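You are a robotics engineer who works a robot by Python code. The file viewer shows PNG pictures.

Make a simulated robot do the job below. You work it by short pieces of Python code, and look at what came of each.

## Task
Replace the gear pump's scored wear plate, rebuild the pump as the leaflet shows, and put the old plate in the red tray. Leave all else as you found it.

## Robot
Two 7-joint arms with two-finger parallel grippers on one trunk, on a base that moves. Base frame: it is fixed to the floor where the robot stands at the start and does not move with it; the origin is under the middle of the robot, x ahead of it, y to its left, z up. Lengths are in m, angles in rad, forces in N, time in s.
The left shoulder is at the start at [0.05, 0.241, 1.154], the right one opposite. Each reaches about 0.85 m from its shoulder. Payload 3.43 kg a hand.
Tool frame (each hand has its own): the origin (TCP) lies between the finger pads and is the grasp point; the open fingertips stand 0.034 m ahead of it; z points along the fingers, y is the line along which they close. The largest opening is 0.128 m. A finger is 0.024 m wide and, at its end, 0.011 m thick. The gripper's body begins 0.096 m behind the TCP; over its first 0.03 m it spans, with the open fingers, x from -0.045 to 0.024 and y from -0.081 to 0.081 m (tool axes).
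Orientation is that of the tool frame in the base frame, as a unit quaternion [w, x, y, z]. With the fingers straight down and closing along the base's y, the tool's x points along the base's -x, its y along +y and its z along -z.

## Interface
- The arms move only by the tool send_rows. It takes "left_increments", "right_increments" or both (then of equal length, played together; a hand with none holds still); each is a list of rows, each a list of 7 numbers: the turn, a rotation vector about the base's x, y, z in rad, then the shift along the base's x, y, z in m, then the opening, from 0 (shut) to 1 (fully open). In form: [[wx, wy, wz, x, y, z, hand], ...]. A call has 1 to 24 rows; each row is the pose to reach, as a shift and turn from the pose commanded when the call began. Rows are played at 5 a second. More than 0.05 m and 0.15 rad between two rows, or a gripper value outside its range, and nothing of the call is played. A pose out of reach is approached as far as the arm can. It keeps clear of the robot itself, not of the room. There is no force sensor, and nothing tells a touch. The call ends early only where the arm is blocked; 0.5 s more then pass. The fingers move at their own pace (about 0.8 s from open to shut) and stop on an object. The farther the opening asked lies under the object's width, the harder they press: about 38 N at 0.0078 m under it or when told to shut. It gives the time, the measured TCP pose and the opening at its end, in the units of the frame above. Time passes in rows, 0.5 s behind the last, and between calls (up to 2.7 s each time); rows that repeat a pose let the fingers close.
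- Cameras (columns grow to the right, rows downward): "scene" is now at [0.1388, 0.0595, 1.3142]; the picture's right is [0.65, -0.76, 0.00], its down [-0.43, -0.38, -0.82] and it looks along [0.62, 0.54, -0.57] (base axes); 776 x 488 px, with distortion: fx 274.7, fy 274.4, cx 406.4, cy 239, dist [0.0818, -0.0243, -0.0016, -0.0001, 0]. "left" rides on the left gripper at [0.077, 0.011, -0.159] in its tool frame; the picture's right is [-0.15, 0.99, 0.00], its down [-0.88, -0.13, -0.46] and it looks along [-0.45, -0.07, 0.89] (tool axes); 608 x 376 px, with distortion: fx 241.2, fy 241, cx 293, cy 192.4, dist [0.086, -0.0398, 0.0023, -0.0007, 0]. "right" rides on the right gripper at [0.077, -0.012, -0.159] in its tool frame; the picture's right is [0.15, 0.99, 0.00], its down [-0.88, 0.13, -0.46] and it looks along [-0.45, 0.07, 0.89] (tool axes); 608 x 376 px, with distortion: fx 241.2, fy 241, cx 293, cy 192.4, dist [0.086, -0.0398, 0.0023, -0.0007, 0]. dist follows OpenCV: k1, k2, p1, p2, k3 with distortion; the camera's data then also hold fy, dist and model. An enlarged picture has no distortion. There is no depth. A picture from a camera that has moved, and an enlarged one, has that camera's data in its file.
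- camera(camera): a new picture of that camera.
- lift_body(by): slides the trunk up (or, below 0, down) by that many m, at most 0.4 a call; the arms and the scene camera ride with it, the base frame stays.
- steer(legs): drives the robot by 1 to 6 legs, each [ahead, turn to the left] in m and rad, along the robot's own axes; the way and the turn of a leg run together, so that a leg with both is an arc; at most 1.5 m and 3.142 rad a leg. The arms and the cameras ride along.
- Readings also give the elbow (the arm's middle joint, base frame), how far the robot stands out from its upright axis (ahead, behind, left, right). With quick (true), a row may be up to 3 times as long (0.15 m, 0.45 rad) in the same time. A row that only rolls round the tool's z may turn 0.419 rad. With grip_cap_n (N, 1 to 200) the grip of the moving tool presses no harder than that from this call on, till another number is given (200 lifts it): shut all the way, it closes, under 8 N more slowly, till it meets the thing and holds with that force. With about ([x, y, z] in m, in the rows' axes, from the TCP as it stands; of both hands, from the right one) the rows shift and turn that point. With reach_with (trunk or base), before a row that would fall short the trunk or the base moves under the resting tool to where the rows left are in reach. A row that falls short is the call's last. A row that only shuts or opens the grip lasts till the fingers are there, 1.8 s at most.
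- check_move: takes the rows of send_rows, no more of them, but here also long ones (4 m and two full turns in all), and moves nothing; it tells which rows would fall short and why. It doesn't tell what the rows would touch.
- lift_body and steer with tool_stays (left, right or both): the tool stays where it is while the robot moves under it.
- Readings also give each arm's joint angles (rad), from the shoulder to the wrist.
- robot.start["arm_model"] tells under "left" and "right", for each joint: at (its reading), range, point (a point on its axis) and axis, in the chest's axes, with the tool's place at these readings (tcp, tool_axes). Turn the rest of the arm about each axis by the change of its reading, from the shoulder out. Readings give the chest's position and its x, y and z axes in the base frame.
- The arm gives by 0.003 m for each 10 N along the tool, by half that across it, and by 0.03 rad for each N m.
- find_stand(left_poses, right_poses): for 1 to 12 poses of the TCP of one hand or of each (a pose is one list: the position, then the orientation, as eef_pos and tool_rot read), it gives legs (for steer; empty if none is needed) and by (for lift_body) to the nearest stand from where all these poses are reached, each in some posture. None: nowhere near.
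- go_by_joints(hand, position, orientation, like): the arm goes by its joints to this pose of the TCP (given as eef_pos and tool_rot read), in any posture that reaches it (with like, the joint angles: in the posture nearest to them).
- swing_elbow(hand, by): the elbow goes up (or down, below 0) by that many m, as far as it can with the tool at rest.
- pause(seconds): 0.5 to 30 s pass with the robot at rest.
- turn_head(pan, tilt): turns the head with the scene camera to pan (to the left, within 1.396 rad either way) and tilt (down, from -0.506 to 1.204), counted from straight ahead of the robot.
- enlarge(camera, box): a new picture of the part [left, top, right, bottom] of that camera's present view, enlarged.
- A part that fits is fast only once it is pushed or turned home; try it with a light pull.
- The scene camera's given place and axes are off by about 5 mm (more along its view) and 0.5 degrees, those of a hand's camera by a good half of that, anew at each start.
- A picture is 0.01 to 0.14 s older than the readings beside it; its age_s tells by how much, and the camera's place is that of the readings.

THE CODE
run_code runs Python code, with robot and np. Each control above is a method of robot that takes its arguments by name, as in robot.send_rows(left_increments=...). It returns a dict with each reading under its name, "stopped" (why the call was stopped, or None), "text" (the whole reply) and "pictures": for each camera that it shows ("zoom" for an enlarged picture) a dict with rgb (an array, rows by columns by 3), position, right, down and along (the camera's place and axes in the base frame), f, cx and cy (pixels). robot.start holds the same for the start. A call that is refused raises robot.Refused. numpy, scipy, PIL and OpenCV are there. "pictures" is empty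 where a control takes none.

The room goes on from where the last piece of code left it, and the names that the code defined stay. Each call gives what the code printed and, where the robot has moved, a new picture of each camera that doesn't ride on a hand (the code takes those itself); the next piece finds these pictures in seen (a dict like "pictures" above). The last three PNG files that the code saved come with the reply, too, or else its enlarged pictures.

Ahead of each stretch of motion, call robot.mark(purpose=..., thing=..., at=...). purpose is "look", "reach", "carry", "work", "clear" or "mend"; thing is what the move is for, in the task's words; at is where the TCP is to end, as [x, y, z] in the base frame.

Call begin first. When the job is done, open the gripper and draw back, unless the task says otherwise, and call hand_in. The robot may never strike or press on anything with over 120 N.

Request:
begin()

```text
The code runs in /workdir/runs/start0.
clock: 0.0
left_eef_pos: [0.2888, 0.3919, 1.1402]
left_tool_rot: [0.0, 0.001, 1.0, 0.0]
left_finger_gap: 0.1281
left_joint angles: [0.326, 2.114, 0.122, 2.014, 2.253, -1.738, 0.447]
left_elbow: [0.0175, 0.504, 1.317]
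right_eef_pos: [0.3658, 0.0723, 1.1405]
right_tool_rot: [0.001, 0.0, 1.0, -0.001]
right_finger_gap: 0.1279
right_joint angles: [1.918, -0.056, -1.234, 1.37, 1.869, -1.934, 1.539]
right_elbow: [0.3399, -0.2064, 1.2638]
trunk travel left (down, up): [-0.325, 0.076]
robot x, y, heading: [-0.002, -0.0022, -0.002]
stands out: [0.413, 0.28, 0.578, 0.294]
chest position: [0.0002, 0.0006, 1.1532]
chest axes: [[1.0, 0.0, 0.0], [0.0, 1.0, 0.0], [0.0, 0.0, 1.0]]
head pan, tilt: [0.714, 0.611]
at 0 s; pictures: scene
```

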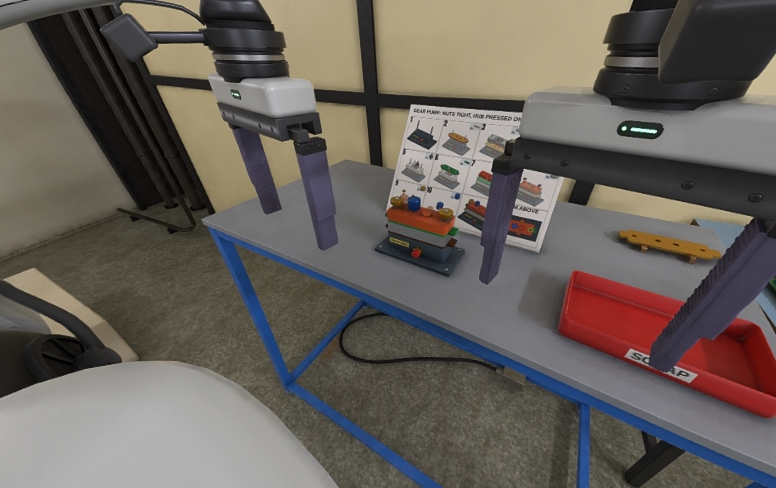

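```python
from PIL import Image
import json
print(robot.start.keys())
print(robot.start['arm_model'])
def save(p,name):
    Image.fromarray(p['rgb']).save(name)
def info(p):
    return {k:(np.round(v,4).tolist() if k!='rgb' and not isinstance(v,(str,dict,type(None))) else (v.shape if k=='rgb' else v)) for k,v in p.items()}
r=robot.enlarge(camera='scene',box=[380,95,570,260]); z1=r['pictures']['zoom']; save(z1,'z1.png'); print(info(z1))
r=robot.enlarge(camera='scene',box=[365,185,475,285]); z2=r['pictures']['zoom']; save(z2,'z2.png'); print(info(z2))
print(r['text'])
for c in ['left','right']:
    r=robot.camera(camera=c); p=r['pictures'][c]; print(info(p)); save(p,c+'.png')
im=Image.new('RGB',(1216,376)); im.paste(Image.open('left.png'),(0,0)); im.paste(Image.open('right.png'),(608,0)); im.save('both.png')
Image.open('z1.png').save('z1.png');Image.open('z2.png').save('z2.png')
```

```text
dict_keys(['stopped', 'text', 'clock', 'left_eef_pos', 'left_tool_rot', 'left_finger_gap', 'left_joint angles', 'left_elbow', 'right_eef_pos', 'right_tool_rot', 'right_finger_gap', 'right_joint angles', 'right_elbow', 'trunk travel left (down, up)', 'robot x, y, heading', 'stands out', 'chest position', 'chest axes', 'head pan, tilt', 'pictures', 'arm_model'])
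{'left': {'at': [0.32585, 2.11412, 0.1227, 2.01446, 2.25339, -1.73748, 0.44593], 'range': [[-1.15192, 2.96706], [-0.40143, 2.56563], [-2.56563, 2.56563], [0.03491, 2.51327], [-2.86234, 2.86234], [-2.00713, 2.00713], [-3.00197, 3.00197]], 'point': [[0.05, 0.1768, 0.0], [0.05, 0.2412, 0.0], [0.0346, 0.3208, 0.0455], [0.0168, 0.5053, 0.1602], [0.1071, 0.4794, 0.1886], [0.2886, 0.3928, 0.2225], [0.2886, 0.3927, 0.1675]], 'axis': [[0.0, -1.0, 0.0], [0.9474, 0.0, 0.3201], [0.1655, -0.856, -0.4897], [0.388, 0.513, -0.7657], [-0.8899, 0.4247, -0.1664], [-0.4308, -0.9025, 0.0009], [0.0, 0.001, 1.0]], 'slides': [False, False, False, False, False, False, False], 'tcp': [0.2886, 0.3925, -0.0135], 'tool_axes': [[-1.0, -0.0006, 0.0], [-0.0006, 1.0, -0.001], [0.0, -0.001, -1.0]]}, 'right': {'at': [1.91777, -0.05515, -1.23377, 1.37043, 1.86855, -1.93348, 1.54008], 'range': [[-1.15192, 2.96706], [-0.40143, 2.56563], [-2.56563, 2.56563], [0.03491, 2.51327], [-2.86234, 2.86234], [-2.00713, 2.00713], [-3.00197, 3.00197]], 'point': [[0.05, -0.1767, 0.0], [0.05, -0.2411, 0.0], [0.1373, -0.236, 0.0316], [0.3378, -0.2052, 0.1111], [0.3597, -0.1182, 0.1507], [0.3655, 0.0724, 0.2231], [0.3655, 0.0724, 0.1681]], 'axis': [[0.0, -1.0, 0.0], [0.3401, 0.0, -0.9404], [0.939, 0.0551, 0.3396], [-0.3039, -0.3302, 0.8937], [0.0288, 0.9344, 0.355], [0.9995, -0.0309, 0.0002], [0.0002, 0.0002, -1.0]], 'slides': [False, False, False, False, False, False, False], 'tcp': [0.3656, 0.0725, -0.0129], 'tool_axes': [[-1.0, 0.0002, -0.0002], [0.0002, 1.0, 0.0002], [0.0002, 0.0002, -1.0]]}}
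{'position': [0.1388, 0.0595, 1.3142], 'right': [0.6542, -0.7563, 0.0], 'down': [-0.4343, -0.3757, -0.8187], 'along': [0.6192, 0.5356, -0.5742], 'f': 827.0, 'cx': 187.2, 'cy': 424.1, 'age_s': 0.038, 'rgb': (487, 776, 3)}
{'position': [0.1388, 0.0595, 1.3142], 'right': [0.6542, -0.7563, 0.0], 'down': [-0.4343, -0.3757, -0.8187], 'along': [0.6192, 0.5356, -0.5742], 'f': 1341.6, 'cx': 322.2, 'cy': 262.8, 'age_s': 0.038, 'rgb': (487, 776, 3)}
4.88 times; it has an f, cx and cy of its own
{'position': [0.2117, 0.4033, 1.2989], 'right': [0.1432, 0.9897, -0.0013], 'down': [0.8809, -0.127, 0.456], 'along': [0.4511, -0.0664, -0.8899], 'f': 241.2, 'cx': 293.0, 'cy': 192.4, 'fy': 241.0, 'dist': [0.086, -0.0398, 0.0023, -0.0007, 0.0], 'model': 'radial', 'age_s': 0.026, 'rgb': (376, 608, 3)}
{'position': [0.2895, 0.0601, 1.301], 'right': [-0.1456, 0.9893, -0.0006], 'down': [0.8807, 0.1299, 0.4556], 'along': [0.4509, 0.0658, -0.8901], 'f': 241.2, 'cx': 293.0, 'cy': 192.4, 'fy': 241.0, 'dist': [0.086, -0.0398, 0.0023, -0.0007, 0.0], 'model': 'radial', 'age_s': 0.028, 'rgb': (376, 608, 3)}
at 0 s; pictures: both.png, z1.png, z2.png
```

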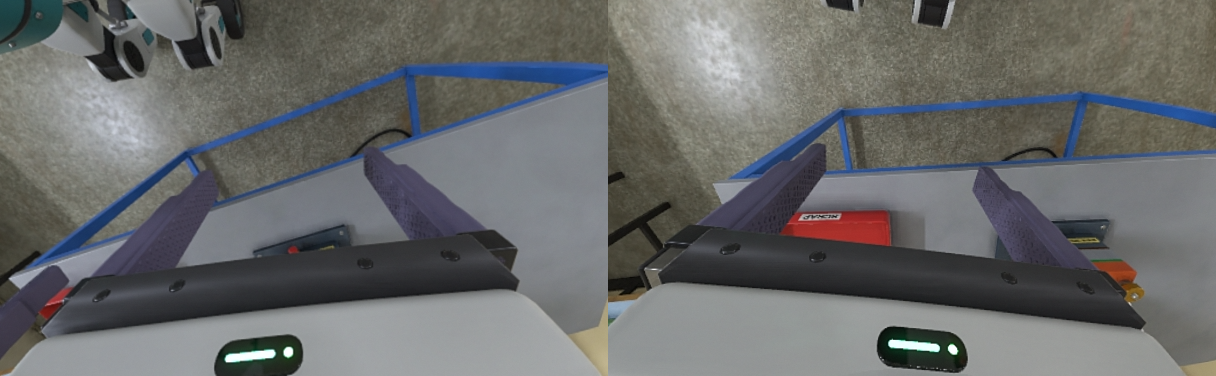

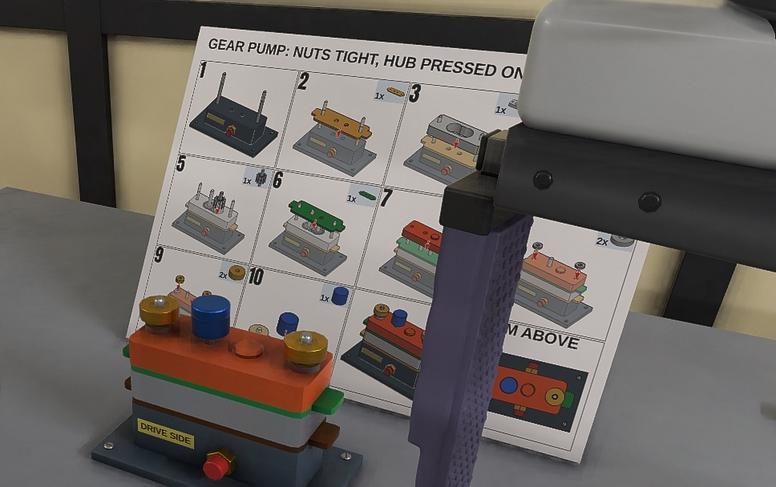

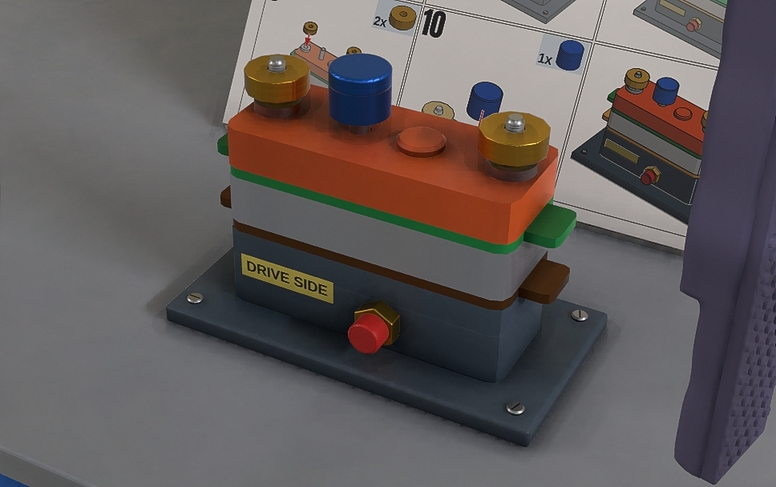

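```python
def zoom(cam,box,name):
    r=robot.enlarge(camera=cam,box=box); z=r['pictures']['zoom']; save(z,name); return z
za=zoom('scene',[398,100,508,170],'z1.png')
zb=zoom('scene',[395,145,505,215],'z2.png')
zc=zoom('scene',[590,195,776,312],'z3.png')
```

```text
at 0 s; pictures: z1.png, z2.png, z3.png
```

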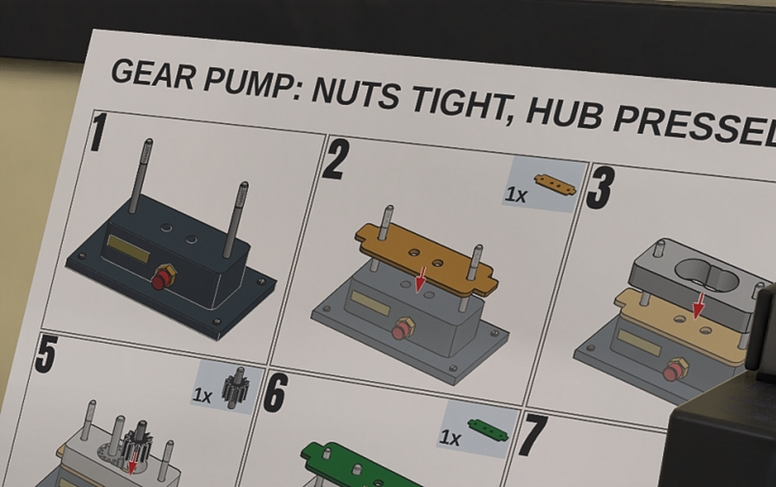

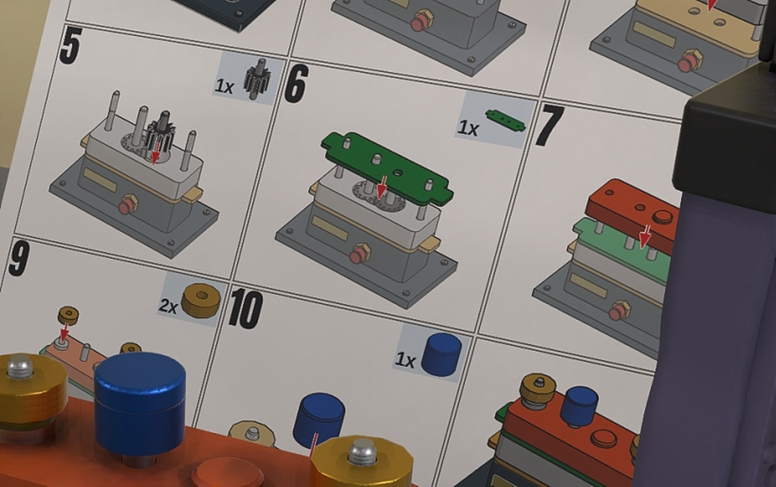

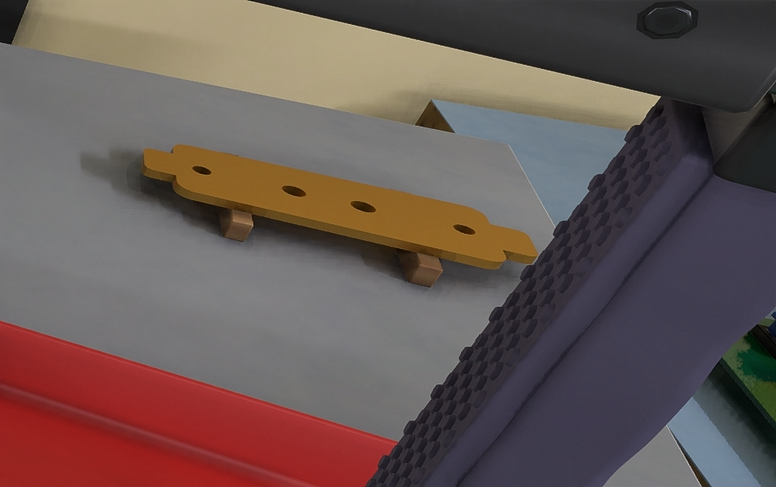

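```python
import cv2
from scipy.spatial.transform import Rotation as Rot
from scipy.optimize import least_squares
def camR(p): return np.array([p['right'],p['down'],p['along']],float)
def Kof(p): return np.array([[p['f'],0,p['cx']],[0,p.get('fy',p['f']) or p['f'],p['cy']],[0,0,1.]])
def Dof(p): return np.array(p['dist'],float) if p.get('dist') is not None else np.zeros(5)
def ray(p,uv):
    n=cv2.undistortPointsIter(np.array([[uv]],float),Kof(p),Dof(p),None,None,(3,50,1e-9))[0,0]
    d=camR(p).T@np.array([n[0],n[1],1.]); return np.array(p['position'],float),d/np.linalg.norm(d)
def proj(p,X):
    X=np.atleast_2d(np.array(X,float)); Xc=(X-np.array(p['position']))@camR(p).T
    uv,_=cv2.projectPoints(Xc,np.zeros(3),np.zeros(3),Kof(p),Dof(p)); return uv[:,0]
def onz(p,uv,z):
    o,d=ray(p,uv); return o+d*(z-o[2])/d[2]
def tri(obs):
    A=np.zeros((3,3));b=np.zeros(3);rs=[]
    for p,uv in obs:
        o,d=ray(p,uv); M=np.eye(3)-np.outer(d,d); A+=M; b+=M@o; rs.append((o,M))
    X=np.linalg.solve(A,b); return X,[float(np.linalg.norm(M@(X-o))) for o,M in rs]
np.set_printoptions(precision=4,suppress=True)
zl=zoom('left',[245,205,365,280],'z1.png')
zr=zoom('right',[420,200,560,320],'z2.png')
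print(info(zl));print(info(zr))
```

```text
{'position': [0.2117, 0.4033, 1.2989], 'right': [0.1432, 0.9897, -0.0013], 'down': [0.8809, -0.127, 0.456], 'along': [0.4511, -0.0664, -0.8899], 'f': 1228.6, 'cx': 243.6, 'cy': -63.5, 'age_s': 0.026, 'rgb': (378, 608, 3)}
{'position': [0.2895, 0.0601, 1.301], 'right': [-0.1456, 0.9893, -0.0006], 'down': [0.8807, 0.1299, 0.4556], 'along': [0.4509, 0.0658, -0.8901], 'f': 782.7, 'cx': -310.5, 'cy': -21.8, 'age_s': 0.028, 'rgb': (378, 608, 3)}
at 0 s; pictures: z1.png, z2.png
```

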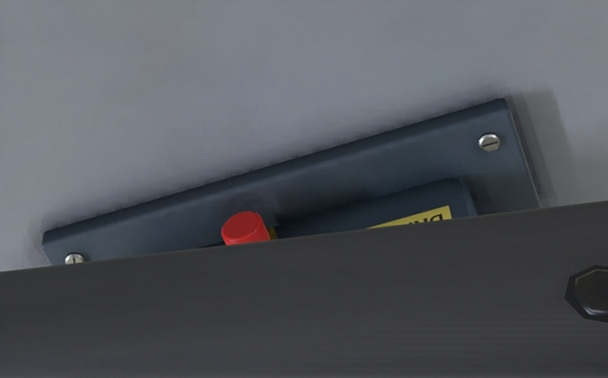

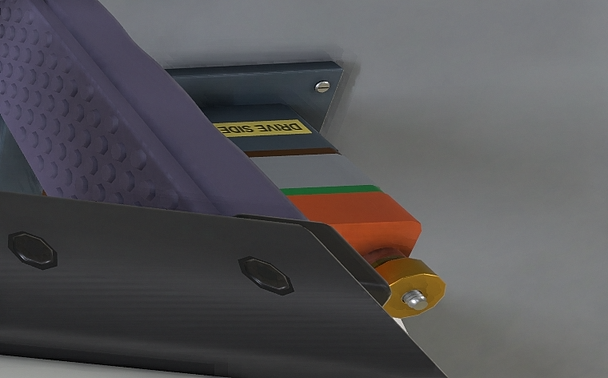

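```python
sL,e=tri([(z2,(195,297)),(zl,(488,142)),(zr,(323,87))]); print('screw near-left',sL,e)
sL2,e=tri([(zl,(488,142)),(zr,(323,87))]); print('screw near-left hands',sL2,e)
sR,e=tri([(z2,(515.5,408)),(zl,(74,260))]); print('screw near-right',sR,e)
st,e=tri([(z2,(276.5,61)),(zr,(420,301))]); print('stud L',st,e)
for n,uv in dict(sL=(195,297),sR=(515.5,408),sFR=(579,315)).items(): print(n,onz(z2,uv,sL[2]))
print('studR',onz(z2,(515,118),st[2]), 'studL',onz(z2,(276.5,61),st[2]))
S0=robot.start['pictures']['scene']
zt=sL[2]-0.01
for n,uv in dict(tblNL=(203,221),tblFL=(345,161),edge=(620,403),edge2=(776,470),trayNL=(560,330),trayFL=(574,285),leafR=(540,253),leafL=(386,225)).items(): print(n,onz(S0,uv,zt))
print('tblFR',onz(zc,(509,146),zt))
for uv in [(201,170),(293,191),(363,207),(464,230)]: print(onz(zc,uv,zt+0.016))
```

```text
screw near-left [0.4942 0.4521 0.9297] [0.0045450106597306715, 0.0016172686743439503, 0.0037293952504133666]
screw near-left hands [0.4916 0.4521 0.9348] [0.00044233233324109756, 0.0004423323332412948]
screw near-right [0.5346 0.288  0.9224] [0.0012524022326851712, 0.0012524022326852128]
stud L [0.5248 0.4209 1.0541] [0.0030791257567498983, 0.0030791257567498714]
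sL [0.4916 0.4457 0.9297]
sR [0.5254 0.2834 0.9297]
sFR [0.6003 0.2982 0.9297]
studR [0.5457 0.3097 1.0541] studL [0.5206 0.4157 1.0541]
tblNL [0.2737 0.8888 0.9197]
tblFL [0.8226 0.986  0.9197]
edge [ 0.4631 -0.0308  0.9197]
edge2 [ 0.4934 -0.1738  0.9197]
trayNL [0.5313 0.0607 0.9197]
trayFL [0.6605 0.0732 0.9197]
leafR [0.722  0.1589 0.9197]
leafL [0.5779 0.512  0.9197]
tblFR [ 1.0899 -0.1213  0.9197]
[0.9043 0.018  0.9357]
[ 0.9133 -0.0237  0.9357]
[ 0.9199 -0.0541  0.9357]
[ 0.929  -0.096   0.9357]
at 0 s; pictures: none, as the robot has not moved
```

```python
zg=zoom('scene',[420,152,450,171],'z1.png')
pl=robot.start['pictures'].get('left') or robot.camera(camera='left')['pictures']['left']
pr=robot.camera(camera='right')['pictures']['right']
for uv in [(118,78),(200,68),(235,38)]: print('wheel',onz(pl,uv,0.03))
for uv in [(415,135),(365,152),(218,202)]: print('bar',onz(pl,uv,0.12))
for uv in [(410,72),(190,155)]: print('bar',onz(pl,uv,0.12),onz(pl,uv,0.0))
print(tri([(pl,(410,72)),(pr,(1082-608,97)),(S0,(289,388))]))
robot.mark(purpose='look',thing='the table with the red tray and the new wear plate',at=[0.3658,0.0723,1.1405])
r=robot.turn_head(pan=-0.15,tilt=0.6); print(r['text'])
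```

```text
wheel [ 0.1511 -0.404   0.03  ]
wheel [ 0.1588 -0.0208  0.03  ]
wheel [0.0687 0.1673 0.03  ]
bar [0.5851 0.9401 0.12  ]
bar [0.6348 0.7057 0.12  ]
bar [ 0.8089 -0.1059  0.12  ]
bar [0.3068 0.8935 0.12  ] [0.3165 0.9434 0.    ]
bar [ 0.5262 -0.1657  0.12  ] [ 0.5582 -0.2236  0.    ]
(array([ 0.305 ,  0.9478, -0.0203]), [0.013574366742142106, 0.01801175934692336, 0.02222229631220234])
clock: 1.6
left_eef_pos: [0.2888, 0.3919, 1.1402]
left_tool_rot: [0.0, 0.001, 1.0, 0.0]
left_finger_gap: 0.1281
left_joint angles: [0.326, 2.114, 0.122, 2.014, 2.253, -1.738, 0.447]
left_elbow: [0.0175, 0.504, 1.317]
right_eef_pos: [0.3658, 0.0723, 1.1405]
right_tool_rot: [0.001, 0.0, 1.0, -0.001]
right_finger_gap: 0.1279
right_joint angles: [1.918, -0.056, -1.234, 1.37, 1.869, -1.934, 1.539]
right_elbow: [0.3399, -0.2064, 1.2638]
trunk travel left (down, up): [-0.325, 0.076]
robot x, y, heading: [-0.002, -0.0022, -0.002]
stands out: [0.413, 0.28, 0.578, 0.294]
chest position: [0.0002, 0.0006, 1.1533]
chest axes: [[1.0, 0.0, 0.0], [0.0, 1.0, 0.0], [0.0, 0.0, 1.0]]
head pan, tilt: [-0.148, 0.599]
at 2 s; pictures: scene, z1.png
```

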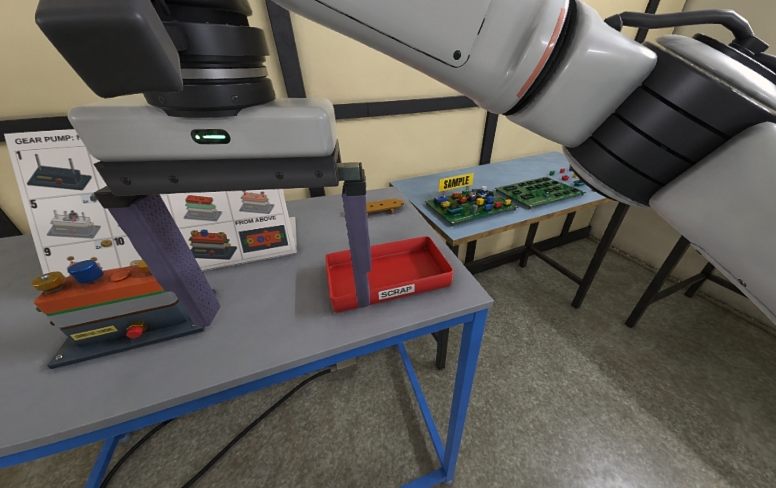

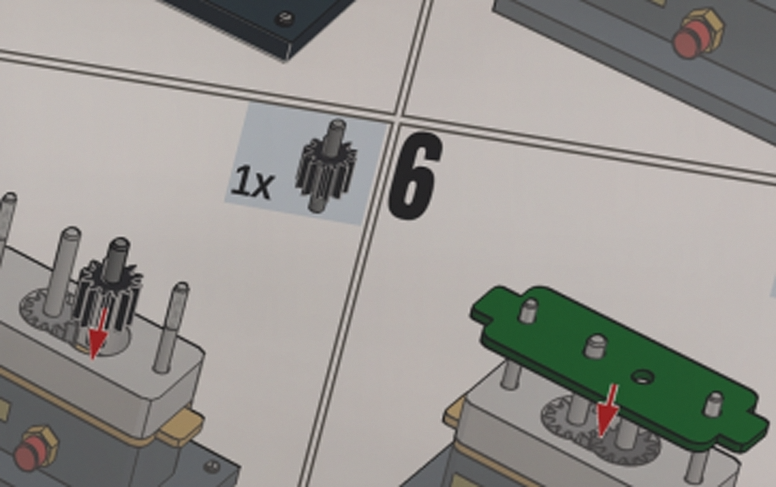

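```python
S1=seen['scene']; print(info(S1))
y1=zoom('scene',[170,180,300,270],'z1.png')
y2=zoom('scene',[15,245,215,375],'z2.png')
y3=zoom('scene',[315,185,505,320],'z3.png')
```

```text
{'position': [0.1604, -0.0135, 1.3153], 'right': [-0.1481, -0.989, 0.0], 'down': [-0.5577, 0.0835, -0.8258], 'along': [0.8167, -0.1223, -0.5639], 'f': 274.7, 'cx': 406.4, 'cy': 239.0, 'fy': 274.4, 'dist': [0.0818, -0.0243, -0.0016, -0.0001, 0.0], 'model': 'radial', 'age_s': 0.046, 'rgb': (488, 776, 3)}
at 2 s; pictures: z1.png, z2.png, z3.png
```

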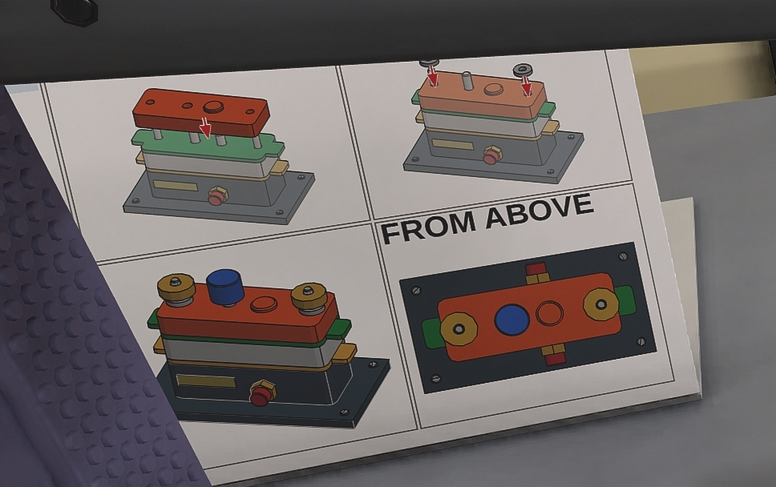

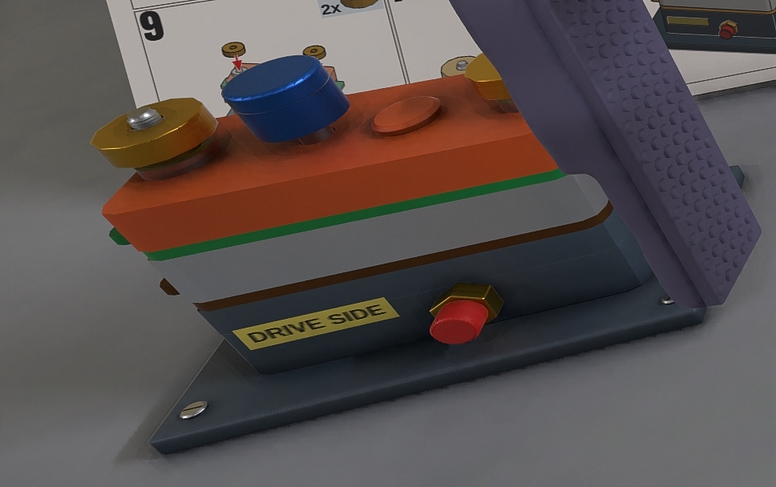

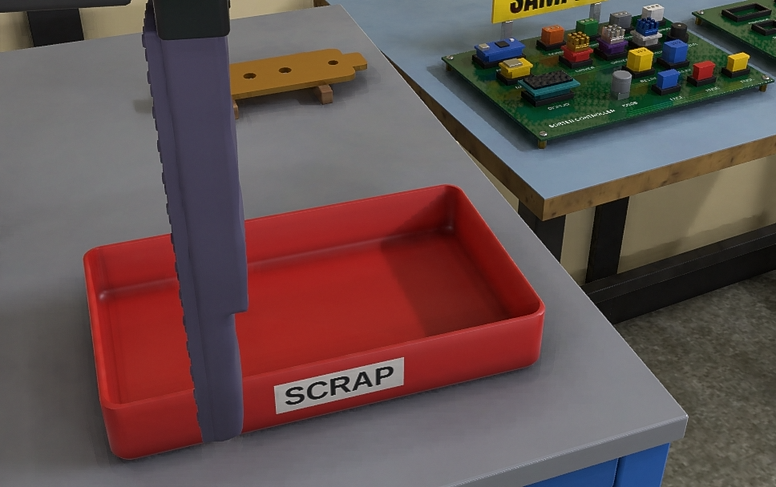

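```python
zt=0.92
A=onz(S0,(203,221),zt); B=onz(y3,(688,418),zt); print('front corners',A,B, 'ang',np.degrees(np.arctan2(B[0]-A[0],A[1]-B[1])))
th=np.arctan2(B[0]-A[0],A[1]-B[1]); U=np.array([np.cos(th),np.sin(th),0]); V=np.array([-np.sin(th),np.cos(th),0])
def uv(X): return np.array([X@U,X@V,X[2]])
print(uv(A),uv(B),'far',uv(onz(S0,(345,161),zt)),uv(onz(y3,(340,5),zt)),uv(onz(zc,(509,146),zt)))
print('tray bottom',[uv(onz(y3,q,zt)) for q in [(118,460),(540,366)]])
print('tray rim',[uv(onz(y3,q,zt+0.04)) for q in [(100,408),(546,312),(455,183),(82,252)]])
print('plate',[uv(onz(y3,q,zt+0.016)) for q in [(249,75),(284,70),(333,62)]],[uv(onz(zc,q,zt+0.016)) for q in [(201,170),(293,191),(363,207),(464,230)]])
print('leaf BR',uv(onz(y1,(700,397),zt)),uv(onz(y1,(213,487),zt)),uv(onz(z1,(582,463),zt)),uv(onz(z1,(485,437),zt)),'foot',uv(onz(y1,(693,198),zt)))
print('leaf TL',tri([(za,(93,30)),(S1,(5,134))]))
print('pump',uv(sL2),uv(sR),uv(st))
a=onz(z1,(582,463),zt); b=onz(z1,(345,398),zt); print(uv(a),uv(b))
d=(b-a)/np.linalg.norm(b-a); print('dir',d)
for lean in [10,15,20,25]:
    n0=np.array([d[1],-d[0],0]); n=n0*np.cos(np.radians(lean))-np.array([0,0,1])*np.sin(np.radians(lean))
    out=[]
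    for q in [(200,27),(522,57)]:
        o,dd=ray(z1,q); t=((a-o)@n)/(dd@n); out.append(uv(o+t*dd))
    print(lean,out)
```

```text
front corners [0.2736 0.8883 0.92  ] [ 0.5009 -0.2322  0.92  ] ang 11.468614146169
[0.4447 0.8161 0.92  ] [ 0.4447 -0.3272  0.92  ] far [1.0016 0.8022 0.92  ] [ 1.0196 -0.3231  0.92  ] [ 1.0434 -0.3354  0.92  ]
tray bottom [array([ 0.5193, -0.0391,  0.92  ]), array([ 0.5064, -0.2718,  0.92  ])]
tray rim [array([ 0.5177, -0.0361,  0.96  ]), array([ 0.5066, -0.2713,  0.96  ]), array([ 0.6387, -0.2759,  0.96  ]), array([ 0.6465, -0.0418,  0.96  ])]
plate [array([ 0.8759, -0.1973,  0.936 ]), array([ 0.8747, -0.2267,  0.936 ]), array([ 0.8747, -0.2693,  0.936 ])] [array([ 0.8893, -0.162 ,  0.936 ]), array([ 0.8899, -0.2047,  0.936 ]), array([ 0.8902, -0.2358,  0.936 ]), array([ 0.8908, -0.2786,  0.936 ])]
leaf BR [0.7302 0.0197 0.92  ] [0.7344 0.2046 0.92  ] [0.7424 0.0131 0.92  ] [0.7404 0.0869 0.92  ] foot [0.913  0.0172 0.92  ]
leaf TL (array([0.7774, 0.5953, 1.1775]), [0.0007618738183020027, 0.0007618738183019447])
pump [0.5717 0.3453 0.9348] [0.5812 0.176  0.9224] [0.5981 0.3081 1.0541]
[0.7424 0.0131 0.92  ] [0.7393 0.2064 0.92  ]
dir [-0.2144  0.9768  0.    ]
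10 [array([0.7849, 0.3778, 1.1942]), array([0.789 , 0.1292, 1.195 ])]
15 [array([0.8087, 0.3907, 1.1897]), array([0.813 , 0.1329, 1.1906])]
20 [array([0.8327, 0.4038, 1.1852]), array([0.8373, 0.1366, 1.1861])]
25 [array([0.8575, 0.4173, 1.1805]), array([0.8623, 0.1404, 1.1814])]
at 2 s; pictures: none, as the robot has not moved
```

```python
w1=zoom('left',[40,0,290,155],'z1.png')
w2=zoom('right',[180,0,380,124],'z2.png')
def poseuv(u,v,z,yaw,tilt=0):
    # yaw: angle of tool x about z relative to U ; tool z down
    x=np.cos(yaw)*U+np.sin(yaw)*V; zz=np.array([0,0,-1.]); y=np.cross(zz,x)
    R=np.array([x,y,zz]).T
    q=Rot.from_matrix(R).as_quat(); return list(u*U+v*V+np.array([0,0,z]))+[q[3],q[0],q[1],q[2]]
for yaw in [np.pi/2,-np.pi/2]:
    r=robot.find_stand(right_poses=[poseuv(0.88,-0.215,0.97,yaw),poseuv(0.605,0.253,1.1,yaw)],left_poses=[poseuv(0.605,0.253,1.1,np.pi/2)])
    print(r['text'])
```

```text
legs: None
by: None
legs: None
by: None
at 2 s; pictures: scene, z1.png, z2.png
```

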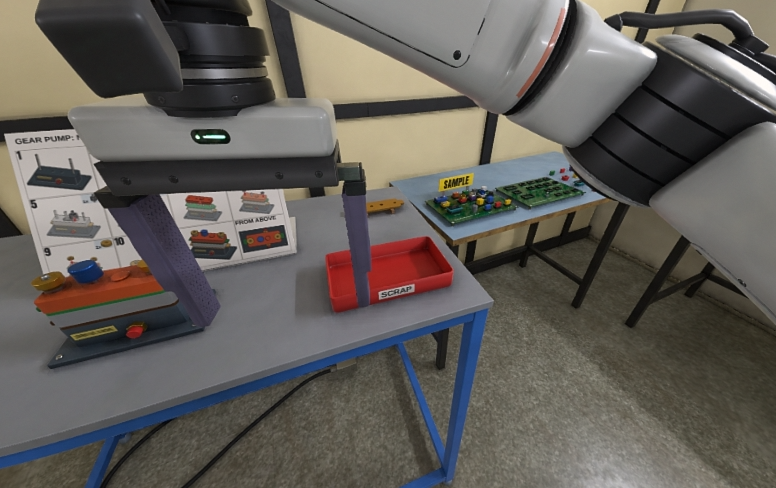

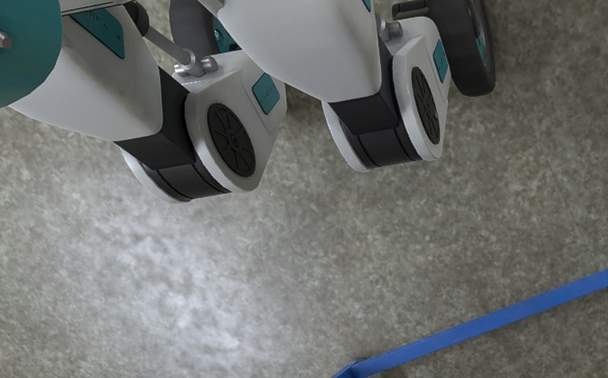

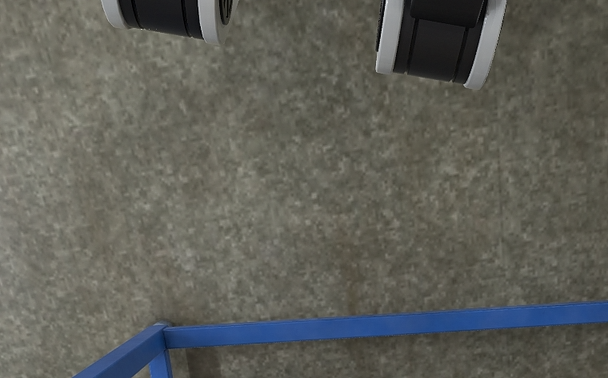

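```python
print('knee',tri([(w1,(385,167)),(w2,(428,82))]),tri([(w1,(180,198)),(w2,(165,36))]))
AM=robot.start['arm_model']
def fk(h,q,full=False):
    m=AM[h]; R=np.eye(3); t=np.zeros(3); pts=[]; axs=[]
    for i in range(7):
        a=np.array(m['axis'][i]); a=a/np.linalg.norm(a); p=np.array(m['point'][i])
        pts.append(R@p+t); axs.append(R@a)
        Ri=Rot.from_rotvec(a*(q[i]-m['at'][i])).as_matrix()
        t=R@(p-Ri@p)+t; R=R@Ri
    T=np.array(m['tool_axes']).T
    P=R@np.array(m['tcp'])+t; Rt=R@T
    return (P,Rt,pts,axs) if full else (P,Rt)
def ik(h,P,R,q0,w=0.002):
    rg=np.array(AM[h]['range'])
    def f(q):
        p,r=fk(h,q); return np.r_[(p-P)*10,Rot.from_matrix(r@R.T).as_rotvec()*2,w*(q-q0)]
    s=least_squares(f,np.clip(q0,rg[:,0]+.03,rg[:,1]-.03),bounds=(rg[:,0]+.02,rg[:,1]-.02))
    return s.x,np.linalg.norm(s.fun[:6])/10
def Rdown(yaw):
    x=np.array([np.cos(yaw),np.sin(yaw),0]); z=np.array([0,0,-1.]); return np.array([x,np.cross(z,x),z]).T
def test(h,stand,tgt,yaw,q0):
    u0,v0,hd,zc_=stand; Rz=Rot.from_euler('z',-hd).as_matrix()
    P=Rz@(np.array(tgt)-np.array([u0,v0,zc_])); q,e=ik(h,P,Rdown(yaw-hd),np.array(q0))
    return q,e,fk(h,q,True)[2][3]
qL=AM['left']['at']; qR=AM['right']['at']
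for h in ['left','right']:
    P=np.array(AM[h]['point']); print(np.linalg.norm(P[3]-P[1]),np.linalg.norm(P[5]-P[3]))
for stand in [(0.25,0.13,0,1.2),(0.24,0.12,0.15,1.2)]:
    print(stand)
    for h,tgt,yaw in [('left',(0.605,0.308,1.07),np.pi),('left',(0.605,0.198,1.07),np.pi),('left',(0.605,0.253,1.03),np.pi/2),('left',(0.605,0.253,1.15),np.pi/2),('left',(0.6,0.55,0.96),np.pi/2),('left',(0.52,0.45,0.96),np.pi/2),
        ('right',(0.605,0.253,1.0),-np.pi/2),('right',(0.605,0.253,1.12),-np.pi/2),('right',(0.605,0.253,1.0),np.pi/2),('right',(0.88,-0.215,0.97),-np.pi/2),('right',(0.88,-0.215,1.03),-np.pi/2),('right',(0.88,-0.215,0.97),np.pi/2),('right',(0.58,-0.15,0.96),-np.pi/2)]:
        q,e,el=test(h,stand,tgt,yaw,qL if h=='left' else qR); print(h,tgt,round(yaw,2),np.round(q,2),round(e,4),np.round(el,2))
```

```text
knee (array([0.1808, 0.1239, 0.4721]), [0.0012190875080012717, 0.001219087508001277]) (array([ 0.1833, -0.1102,  0.5182]), [0.0051409817351437915, 0.005140981735143783])
0.3106687786051247 0.3006871796402368
0.31058148689192666 0.30062110704340106
(0.25, 0.13, 0, 1.2)
left (0.605, 0.308, 1.07) 3.14 [-0.52  2.55  0.73  2.14  2.27 -1.13  1.01] 0.0 [0.19 0.4  0.22]
left (0.605, 0.198, 1.07) 3.14 [-1.13  2.55  1.46  2.07  1.95 -1.44  1.45] 0.0232 [0.29 0.4  0.11]
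left (0.605, 0.253, 1.03) 1.57 [-0.95  2.55  1.13  2.12  1.98 -1.27 -0.23] 0.0 [0.27 0.4  0.15]
left (0.605, 0.253, 1.15) 1.57 [-0.75  2.55  1.25  1.95  2.25 -1.51 -0.35] 0.0 [0.24 0.4  0.19]
left (0.6, 0.55, 0.96) 1.57 [ 0.3   1.47 -0.26  2.06  1.51 -1.66 -1.06] 0.0 [ 0.08  0.55 -0.03]
left (0.52, 0.45, 0.96) 1.57 [-0.16  1.83  0.04  2.49  1.63 -1.3  -0.64] 0.0 [0.08 0.54 0.08]
right (0.605, 0.253, 1.0) -1.57 [ 1.61 -0.14 -1.5   1.49  1.6  -1.64  0.06] 0.0 [ 0.35 -0.18  0.01]
right (0.605, 0.253, 1.12) -1.57 [ 1.78 -0.19 -1.27  1.36  1.72 -1.86  0.03] 0.0 [ 0.34 -0.16  0.07]
right (0.605, 0.253, 1.0) 1.57 [ 2.18 -0.26 -2.05  1.49  2.3  -1.1   2.98] 0.0 [ 0.3  -0.14  0.16]
right (0.88, -0.215, 0.97) -1.57 [ 1.57  0.51 -1.54  0.67  1.54 -1.59 -1.41] 0.0 [ 0.33 -0.37  0.  ]
right (0.88, -0.215, 1.03) -1.57 [ 1.67  0.48 -1.53  0.62  1.55 -1.7  -1.43] 0.0 [ 0.33 -0.37  0.03]
right (0.88, -0.215, 0.97) 1.57 [ 1.56  0.51 -1.52  0.67  1.53 -1.6   1.73] 0.0 [ 0.33 -0.37 -0.  ]
right (0.58, -0.15, 0.96) -1.57 [ 1.52  1.26 -1.53  2.31  1.55 -1.58 -0.52] 0.0 [ 0.16 -0.53 -0.01]
(0.24, 0.12, 0.15, 1.2)
left (0.605, 0.308, 1.07) 3.14 [-0.9   2.55  1.14  1.97  2.07 -1.36  1.05] 0.0 [0.26 0.4  0.16]
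left (0.605, 0.198, 1.07) 3.14 [-1.13  2.55  1.44  2.05  1.94 -1.31  1.28] 0.0545 [0.29 0.4  0.11]
left (0.605, 0.253, 1.03) 1.57 [-1.13  2.55  1.31  2.04  1.89 -1.32 -0.35] 0.0233 [0.29 0.4  0.11]
left (0.605, 0.253, 1.15) 1.57 [-1.05  2.55  1.57  1.9   2.07 -1.61 -0.39] 0.0259 [0.28 0.4  0.13]
left (0.6, 0.55, 0.96) 1.57 [-0.69  2.17  0.39  1.88  1.93 -1.09 -1.18] 0.0 [0.18 0.49 0.13]
left (0.52, 0.45, 0.96) 1.57 [-0.57  2.19  0.38  2.32  1.79 -1.03 -0.74] 0.0 [0.17 0.49 0.15]
right (0.605, 0.253, 1.0) -1.57 [ 1.6   0.   -1.49  1.57  1.6  -1.66  0.15] 0.0 [ 0.36 -0.22  0.01]
right (0.605, 0.253, 1.12) -1.57 [ 1.75 -0.05 -1.27  1.44  1.72 -1.88  0.12] 0.0 [ 0.35 -0.21  0.06]
right (0.605, 0.253, 1.0) 1.57 [ 2.27 -0.19 -2.19  1.57  2.42 -1.    2.98] 0.0 [ 0.29 -0.17  0.18]
right (0.88, -0.215, 0.97) -1.57 [ 1.56  0.79 -1.52  0.92  1.54 -1.6  -1.29] 0.0 [ 0.28 -0.45 -0.  ]
right (0.88, -0.215, 1.03) -1.57 [ 1.67  0.77 -1.51  0.89  1.54 -1.71 -1.3 ] 0.0 [ 0.29 -0.44  0.02]
right (0.88, -0.215, 0.97) 1.57 [ 1.55  0.79 -1.5   0.92  1.52 -1.61  1.85] 0.0 [ 0.28 -0.45 -0.  ]
right (0.58, -0.15, 0.96) -1.57 [ 1.55  1.47 -1.56  2.4   1.56 -1.56 -0.49] 0.0 [ 0.1  -0.55 -0.  ]
at 2 s; pictures: none, as the robot has not moved
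```

```python
qL2=[1.2,1.2,-1.2,1.9,1.6,-1.6,0.0]
for stand in [(0.235,0.13,0.05,1.21),(0.23,0.14,0.12,1.21)]:
    print(stand)
    for h,tgt,yaw in [('left',(0.605,0.308,1.07),np.pi),('left',(0.605,0.198,1.07),np.pi),('left',(0.605,0.253,1.03),np.pi/2),('left',(0.605,0.253,1.15),np.pi/2),('left',(0.69,0.66,0.96),np.pi/2),('left',(0.51,0.52,0.96),np.pi/2),
        ('right',(0.605,0.253,1.0),-np.pi/2),('right',(0.605,0.253,1.12),-np.pi/2),('right',(0.88,-0.215,0.97),-np.pi/2),('right',(0.58,-0.15,0.96),-np.pi/2),('right',(0.6,0.06,0.96),-np.pi/2)]:
        best=None
        for q0 in ([qL2,[1.2,1.2,1.2,1.9,-1.6,-1.6,0],[1.2,1.2,1.2,1.9,-1.6,1.6,0],qL] if h=='left' else [qR]):
            q,e,el=test(h,stand,tgt,yaw,q0); print(h,tgt,round(yaw,2),np.round(q,2),round(e,4),np.round(el,2))
    break
```

```text
(0.235, 0.13, 0.05, 1.21)
left (0.605, 0.308, 1.07) 3.14 [ 1.58  0.73 -1.25  2.05  1.73 -1.86  1.29] 0.0 [0.29 0.43 0.01]
left (0.605, 0.308, 1.07) 3.14 [ 2.54 -0.38  2.55  1.91 -2.21 -1.35 -0.94] 0.107 [0.23 0.14 0.23]
left (0.605, 0.308, 1.07) 3.14 [ 1.43  0.68 -1.07  2.05 -1.48  1.99 -1.83] 0.0 [ 0.3   0.42 -0.03]
left (0.605, 0.308, 1.07) 3.14 [-0.7   2.55  0.88  2.05  2.17 -1.2   1.03] 0.0 [0.23 0.4  0.19]
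left (0.605, 0.198, 1.07) 3.14 [ 1.62  0.38 -1.31  1.9   1.71 -1.82  1.49] 0.0 [0.34 0.34 0.02]
left (0.605, 0.198, 1.07) 3.14 [ 2.28 -0.38  2.55  1.47 -2.14 -1.7  -0.65] 0.1814 [0.28 0.14 0.18]
left (0.605, 0.198, 1.07) 3.14 [ 1.46  0.33 -1.13  1.9  -1.55  1.99 -1.64] 0.0 [ 0.35  0.32 -0.03]
left (0.605, 0.198, 1.07) 3.14 [-1.13  2.55  1.41  2.05  1.93 -1.35  1.36] 0.0376 [0.29 0.4  0.11]
left (0.605, 0.253, 1.03) 1.57 [ 1.48  0.56 -1.28  2.02  1.6  -1.82 -0.17] 0.0 [ 0.32  0.39 -0.02]
left (0.605, 0.253, 1.03) 1.57 [ 2.48 -0.38  2.55  2.35 -1.68 -1.23  2.98] 0.1603 [0.24 0.14 0.22]
left (0.605, 0.253, 1.03) 1.57 [ 1.31  0.5  -1.09  2.02 -1.63  1.99  2.97] 0.0 [ 0.32  0.37 -0.06]
left (0.605, 0.253, 1.03) 1.57 [-1.13  2.55  1.28  2.05  1.88 -1.35 -0.25] 0.0064 [0.29 0.4  0.11]
left (0.605, 0.253, 1.15) 1.57 [ 1.72  0.5  -1.16  1.87  1.86 -1.99 -0.16] 0.0 [0.33 0.37 0.05]
left (0.605, 0.253, 1.15) 1.57 [ 2.84 -0.38  2.55  2.42 -1.83 -1.24  2.98] 0.183 [0.15 0.14 0.27]
left (0.605, 0.253, 1.15) 1.57 [-1.07  2.55  1.57  1.9  -1.09  1.67  2.85] 0.0071 [0.29 0.4  0.13]
left (0.605, 0.253, 1.15) 1.57 [-1.07  2.55  1.57  1.9   2.05 -1.67 -0.29] 0.0071 [0.29 0.4  0.13]
left (0.69, 0.66, 0.96) 1.57 [ 1.3   1.19 -1.24  1.32  1.45 -1.63 -1.51] 0.0 [ 0.18  0.52 -0.03]
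left (0.69, 0.66, 0.96) 1.57 [ 1.79 -0.12  1.89  1.63 -1.57 -1.25  2.98] 0.0582 [0.35 0.22 0.06]
left (0.69, 0.66, 0.96) 1.57 [ 0.79  0.91 -0.28  1.32 -2.22  1.99  1.49] 0.0 [ 0.2   0.48 -0.12]
left (0.69, 0.66, 0.96) 1.57 [ 0.97  1.09 -0.7   1.32  1.22 -1.8  -1.55] 0.0 [ 0.19  0.51 -0.08]
left (0.51, 0.52, 0.96) 1.57 [ 1.17  1.64 -1.24  2.32  1.54 -1.5  -0.93] 0.0 [0.05 0.55 0.01]
left (0.51, 0.52, 0.96) 1.57 [ 2.22 -0.38  2.25  2.34 -1.79 -0.9   2.98] 0.0044 [0.29 0.14 0.17]
left (0.51, 0.52, 0.96) 1.57 [-0.08  1.12  0.25  2.32 -1.81  1.99  2.15] 0.0 [ 0.06  0.52 -0.13]
left (0.51, 0.52, 0.96) 1.57 [-0.3   1.36  0.34  2.32  1.45 -1.74 -0.94] 0.0 [ 0.05  0.55 -0.06]
right (0.605, 0.253, 1.0) -1.57 [ 1.59 -0.08 -1.51  1.49  1.59 -1.63  0.05] 0.0 [ 0.36 -0.2   0.01]
right (0.605, 0.253, 1.12) -1.57 [ 1.75 -0.13 -1.3   1.38  1.71 -1.85  0.03] 0.0 [ 0.35 -0.18  0.06]
right (0.88, -0.215, 0.97) -1.57 [ 1.55  0.54 -1.54  0.62  1.54 -1.57 -1.44] 0.0 [ 0.33 -0.38 -0.  ]
right (0.58, -0.15, 0.96) -1.57 [ 1.51  1.31 -1.56  2.3   1.53 -1.55 -0.54] 0.0 [ 0.15 -0.54 -0.01]
right (0.6, 0.06, 0.96) -1.57 [ 1.51  0.55 -1.55  2.07  1.52 -1.58 -0.01] 0.0 [ 0.32 -0.39 -0.02]
at 2 s; pictures: none, as the robot has not moved
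```

```python
from scipy.spatial.transform import Slerp
def q2R(q): return Rot.from_quat([q[1],q[2],q[3],q[0]]).as_matrix()
def R2q(R):
    q=Rot.from_matrix(R).as_quat(); return [q[3],q[0],q[1],q[2]]
last=dict(robot.start)
def meas(h,r=None):
    r=r or last; return np.array(r[h+'_eef_pos'],float),q2R(r[h+'_tool_rot'])
CMD={}
def sync(h,g=None):
    P,R=meas(h); CMD[h]=dict(p=P,R=R,g=CMD[h]['g'] if (g is None and h in CMD) else g)
sync('left',1.0); sync('right',1.0)
def W(p=None,R=None,g=None,v=0.045,w=0.14,r=0.0): return dict(p=None if p is None else np.array(p,float),R=R,g=g,v=v,w=w,r=r)
def plan(h,wps,acc=0.018):
    c=CMD[h]; P=[c['p']];Rs=[c['R']];G=[c['g']]
    for w in wps:
        P.append(P[-1] if w['p'] is None else w['p']); Rs.append(Rs[-1] if w['R'] is None else w['R']); G.append(G[-1] if w['g'] is None else w['g'])
    n=len(wps); P=np.array(P); sl=Slerp(np.arange(n+1),Rot.from_matrix(np.array(Rs)))
    L=np.linalg.norm(np.diff(P,axis=0),axis=1)
    s=np.concatenate([np.linspace(i,i+1,200,endpoint=False) for i in range(n)]+[[n]])
    pos=np.array([np.interp(s,np.arange(n+1),P[:,k]) for k in range(3)]).T
    for i in range(1,n):
        r=wps[i-1]['r']
        if r>0 and L[i-1]>1e-6 and L[i]>1e-6:
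            a=min(r/L[i-1],0.5 if i>1 else 0.9); b=min(r/L[i],0.5 if i<n-1 else 0.9)
            A_=P[i]+(P[i-1]-P[i])*a; B_=P[i]+(P[i+1]-P[i])*b
            m=(s>=i-a)&(s<=i+b); t=np.where(s[m]<i,0.5*(s[m]-(i-a))/a,0.5+0.5*(s[m]-i)/b)[:,None]
            pos[m]=(1-t)**2*A_+2*t*(1-t)*P[i]+t**2*B_
    rot=sl(s); seg=np.minimum(s[:-1].astype(int),n-1)
    dl=np.linalg.norm(np.diff(pos,axis=0),axis=1); dth=(rot[1:]*rot[:-1].inv()).magnitude()
    vv=np.array([w['v'] for w in wps])[seg]; ww=np.array([w['w'] for w in wps])[seg]
    d=np.maximum(np.maximum(dl,dth*0.1),1e-9); dt=np.maximum(np.maximum(dl/vv,dth/ww),1e-9)
    sp=d/dt; vcur=0.006
    for i in range(len(sp)): vcur=min(sp[i],np.sqrt(vcur**2+2*acc*d[i])); sp[i]=vcur
    vcur=0.004
    for i in range(len(sp)-1,-1,-1): vcur=min(sp[i],np.sqrt(vcur**2+2*acc*d[i])); sp[i]=vcur
    T=np.r_[0,np.cumsum(d/sp)]; N=max(1,int(np.ceil(T[-1]-1e-6)))
    sk=np.interp(np.arange(1,N+1)*T[-1]/N,T,s); sk[-1]=n
    return [(np.array([np.interp(x,s,pos[:,k]) for k in range(3)]),sl(x).as_matrix(),float(np.interp(x,np.arange(n+1),G))) for x in sk]
def torows(h,poses):
    c=CMD[h]
    return [[float(x) for x in np.r_[Rot.from_matrix(R@c['R'].T).as_rotvec(),p-c['p'],np.clip(g,0,1)]] for p,R,g in poses]
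def report(h):
    P,R=meas(h); c=CMD[h]
    print(h,'uvz',uv(P),'err mm',np.round(uv(P-c['p'])*1000,1),'rot mrad',np.round(uv(Rot.from_matrix(R@c['R'].T).as_rotvec())*1000,0),'gap',last[h+'_finger_gap'],'q',last[h+'_joint angles'],'chest z',last['chest position'][2],'t',last['clock'])
def play(h,poses,quiet=False,**kw):
    global last
    k=int(np.ceil(len(poses)/24)); m=int(np.ceil(len(poses)/k))
    for i in range(0,len(poses),m):
        part=poses[i:i+m]
        r=robot.send_rows(**{h+'_increments':torows(h,part)},**kw); last=r
        CMD[h]=dict(p=part[-1][0],R=part[-1][1],g=part[-1][2])
        if r['stopped']:
            print('STOPPED',r['stopped']); report(h); raise RuntimeError('stopped')
    if not quiet: report(h)
    return r
def go(h,wps,tail=(),quiet=False,**kw):
    ps=plan(h,wps); ps+= [(ps[-1][0],ps[-1][1],g) for g in tail]
    return play(h,ps,quiet,**kw)
def chk(h,wps):
    ps=plan(h,wps); n=len(ps)
    if n>24: ps=[ps[int(round(i))] for i in np.linspace(0,n-1,24)]
    r=robot.check_move(**{h+'_increments':torows(h,ps)}); print(n,'rows',r['text'])
tg=np.array([0.33,-0.29,1.14])
wps=[W(tg,Rdown(-np.pi/2))]
chk('right',wps)
robot.mark(purpose='clear',thing='right hand, out of the way of the pump and the leaflet',at=tg.tolist())
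r=go('right',wps); print(r['text'])
y1=zoom('scene',[0,115,160,275],'z1.png'); y2=zoom('scene',[130,115,310,275],'z2.png')
```

```text
13 rows every row is in reach
right uvz [ 0.2663 -0.3495  1.1406] err mm [0.6 0.3 0.6] rot mrad [ 3.  2. -0.] gap 0.1279 q [2.189, 1.114, -1.506, 2.009, 2.121, -1.991, -0.548] chest z 1.153 t 4.6
clock: 4.6
left_eef_pos: [0.2889, 0.392, 1.1402]
left_tool_rot: [0.0, 0.001, 1.0, 0.0]
left_finger_gap: 0.1281
left_joint angles: [0.326, 2.114, 0.124, 2.014, 2.253, -1.738, 0.445]
left_elbow: [0.0175, 0.504, 1.317]
right_eef_pos: [0.3305, -0.2896, 1.1406]
right_tool_rot: [0.0, 0.707, -0.707, -0.002]
right_finger_gap: 0.1279
right_joint angles: [2.189, 1.114, -1.506, 2.009, 2.121, -1.991, -0.548]
right_elbow: [0.1746, -0.5106, 1.2425]
right joints allow a turn about the tool's z of: [3.665, -2.443]
trunk travel left (down, up): [-0.325, 0.076]
robot x, y, heading: [-0.002, -0.0022, -0.002]
stands out: [0.411, 0.28, 0.578, 0.574]
chest position: [0.0002, 0.0006, 1.153]
chest axes: [[1.0, 0.0, 0.0], [0.0, 1.0, 0.0], [0.0, 0.0, 1.0]]
head pan, tilt: [-0.148, 0.599]
at 5 s; pictures: scene, z1.png, z2.png
```

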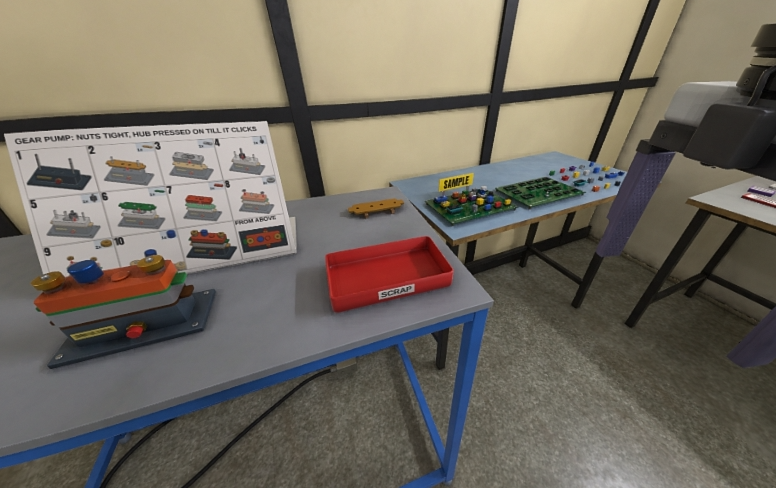

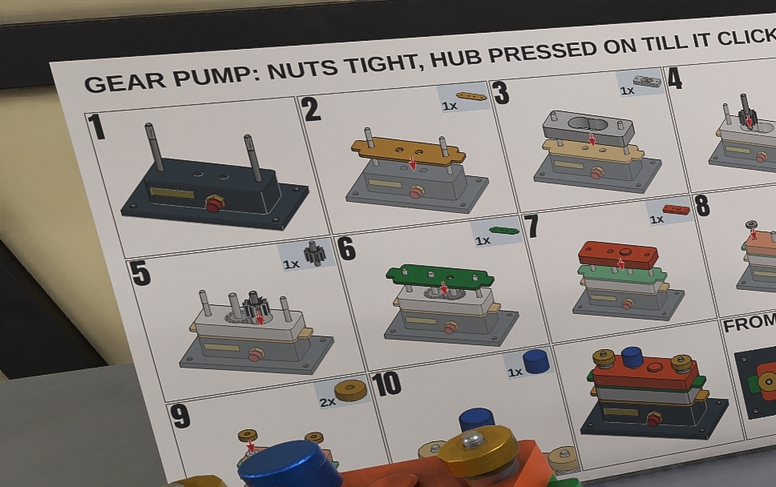

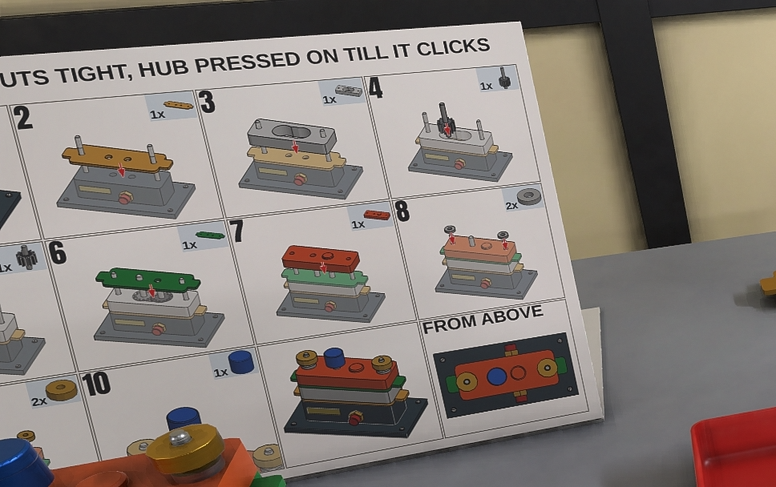

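```python
S2=seen['scene']
k1=zoom('scene',[25,240,225,375],'k1.png'); k2=zoom('scene',[335,185,425,235],'k2.png'); k3=zoom('scene',[160,140,280,185],'k3.png')
def endpose(legs,x=0,y=0,h=0):
    for a,t in legs:
        c=a*(np.sinc(t/2/np.pi)); x+=c*np.cos(h+t/2); y+=c*np.sin(h+t/2); h+=t
    return x,y,h
legs=[[0,0.86],[0.132,0],[0.14,-0.61]]
x,y,hh=endpose(legs); print(uv(np.array([x,y,0])),hh-th)
Rz=Rot.from_euler('z',hh).as_matrix(); at=Rz@np.array([0.2888,0.3919,1.2])+np.array([x,y,0])
robot.mark(purpose='reach',thing='the gear pump: stand at the table',at=at.tolist())
r=robot.lift_body(by=0.06); print(r['stopped'])
r=robot.steer(legs=legs); print(r['stopped'])
r=robot.turn_head(pan=0.35,tilt=0.85); last=r; print(r['text'])
sync('left'); sync('right')
print(uv(np.r_[r['robot x, y, heading'][:2],0]),r['robot x, y, heading'][2]-th)
```

```text
[0.2335 0.1288 0.    ] 0.04983492250855273
None
stopped in leg 3: the robot was blocked (the scanner: something stands in the base's way); the commanded pose is now the measured one
clock: 16.2
left_eef_pos: [0.2195, 0.6321, 1.1995]
left_tool_rot: [0.0, -0.242, 0.97, -0.001]
left_finger_gap: 0.1281
left_joint angles: [0.326, 2.115, 0.124, 2.014, 2.255, -1.738, 0.447]
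left_elbow: [-0.0713, 0.6031, 1.3758]
right_eef_pos: [0.5769, 0.0501, 1.1996]
right_tool_rot: [0.001, 0.858, -0.514, 0.0]
right_finger_gap: 0.1279
right_joint angles: [2.21, 1.114, -1.532, 2.011, 2.122, -1.986, -0.55]
right_elbow: [0.5431, -0.2177, 1.3053]
trunk travel left (down, up): [-0.385, 0.016]
robot x, y, heading: [0.1511, 0.1493, 0.491]
stands out: [0.411, 0.28, 0.578, 0.573]
chest position: [0.1503, 0.1499, 1.2137]
chest axes: [[0.8825, 0.4704, 0.0], [-0.4704, 0.8825, 0.0], [0.0, 0.0, 1.0]]
head pan, tilt: [0.349, 0.848]
[0.1778 0.1163 0.    ] 0.2908349225085527
at 16 s; pictures: scene, k1.png, k2.png, k3.png
```

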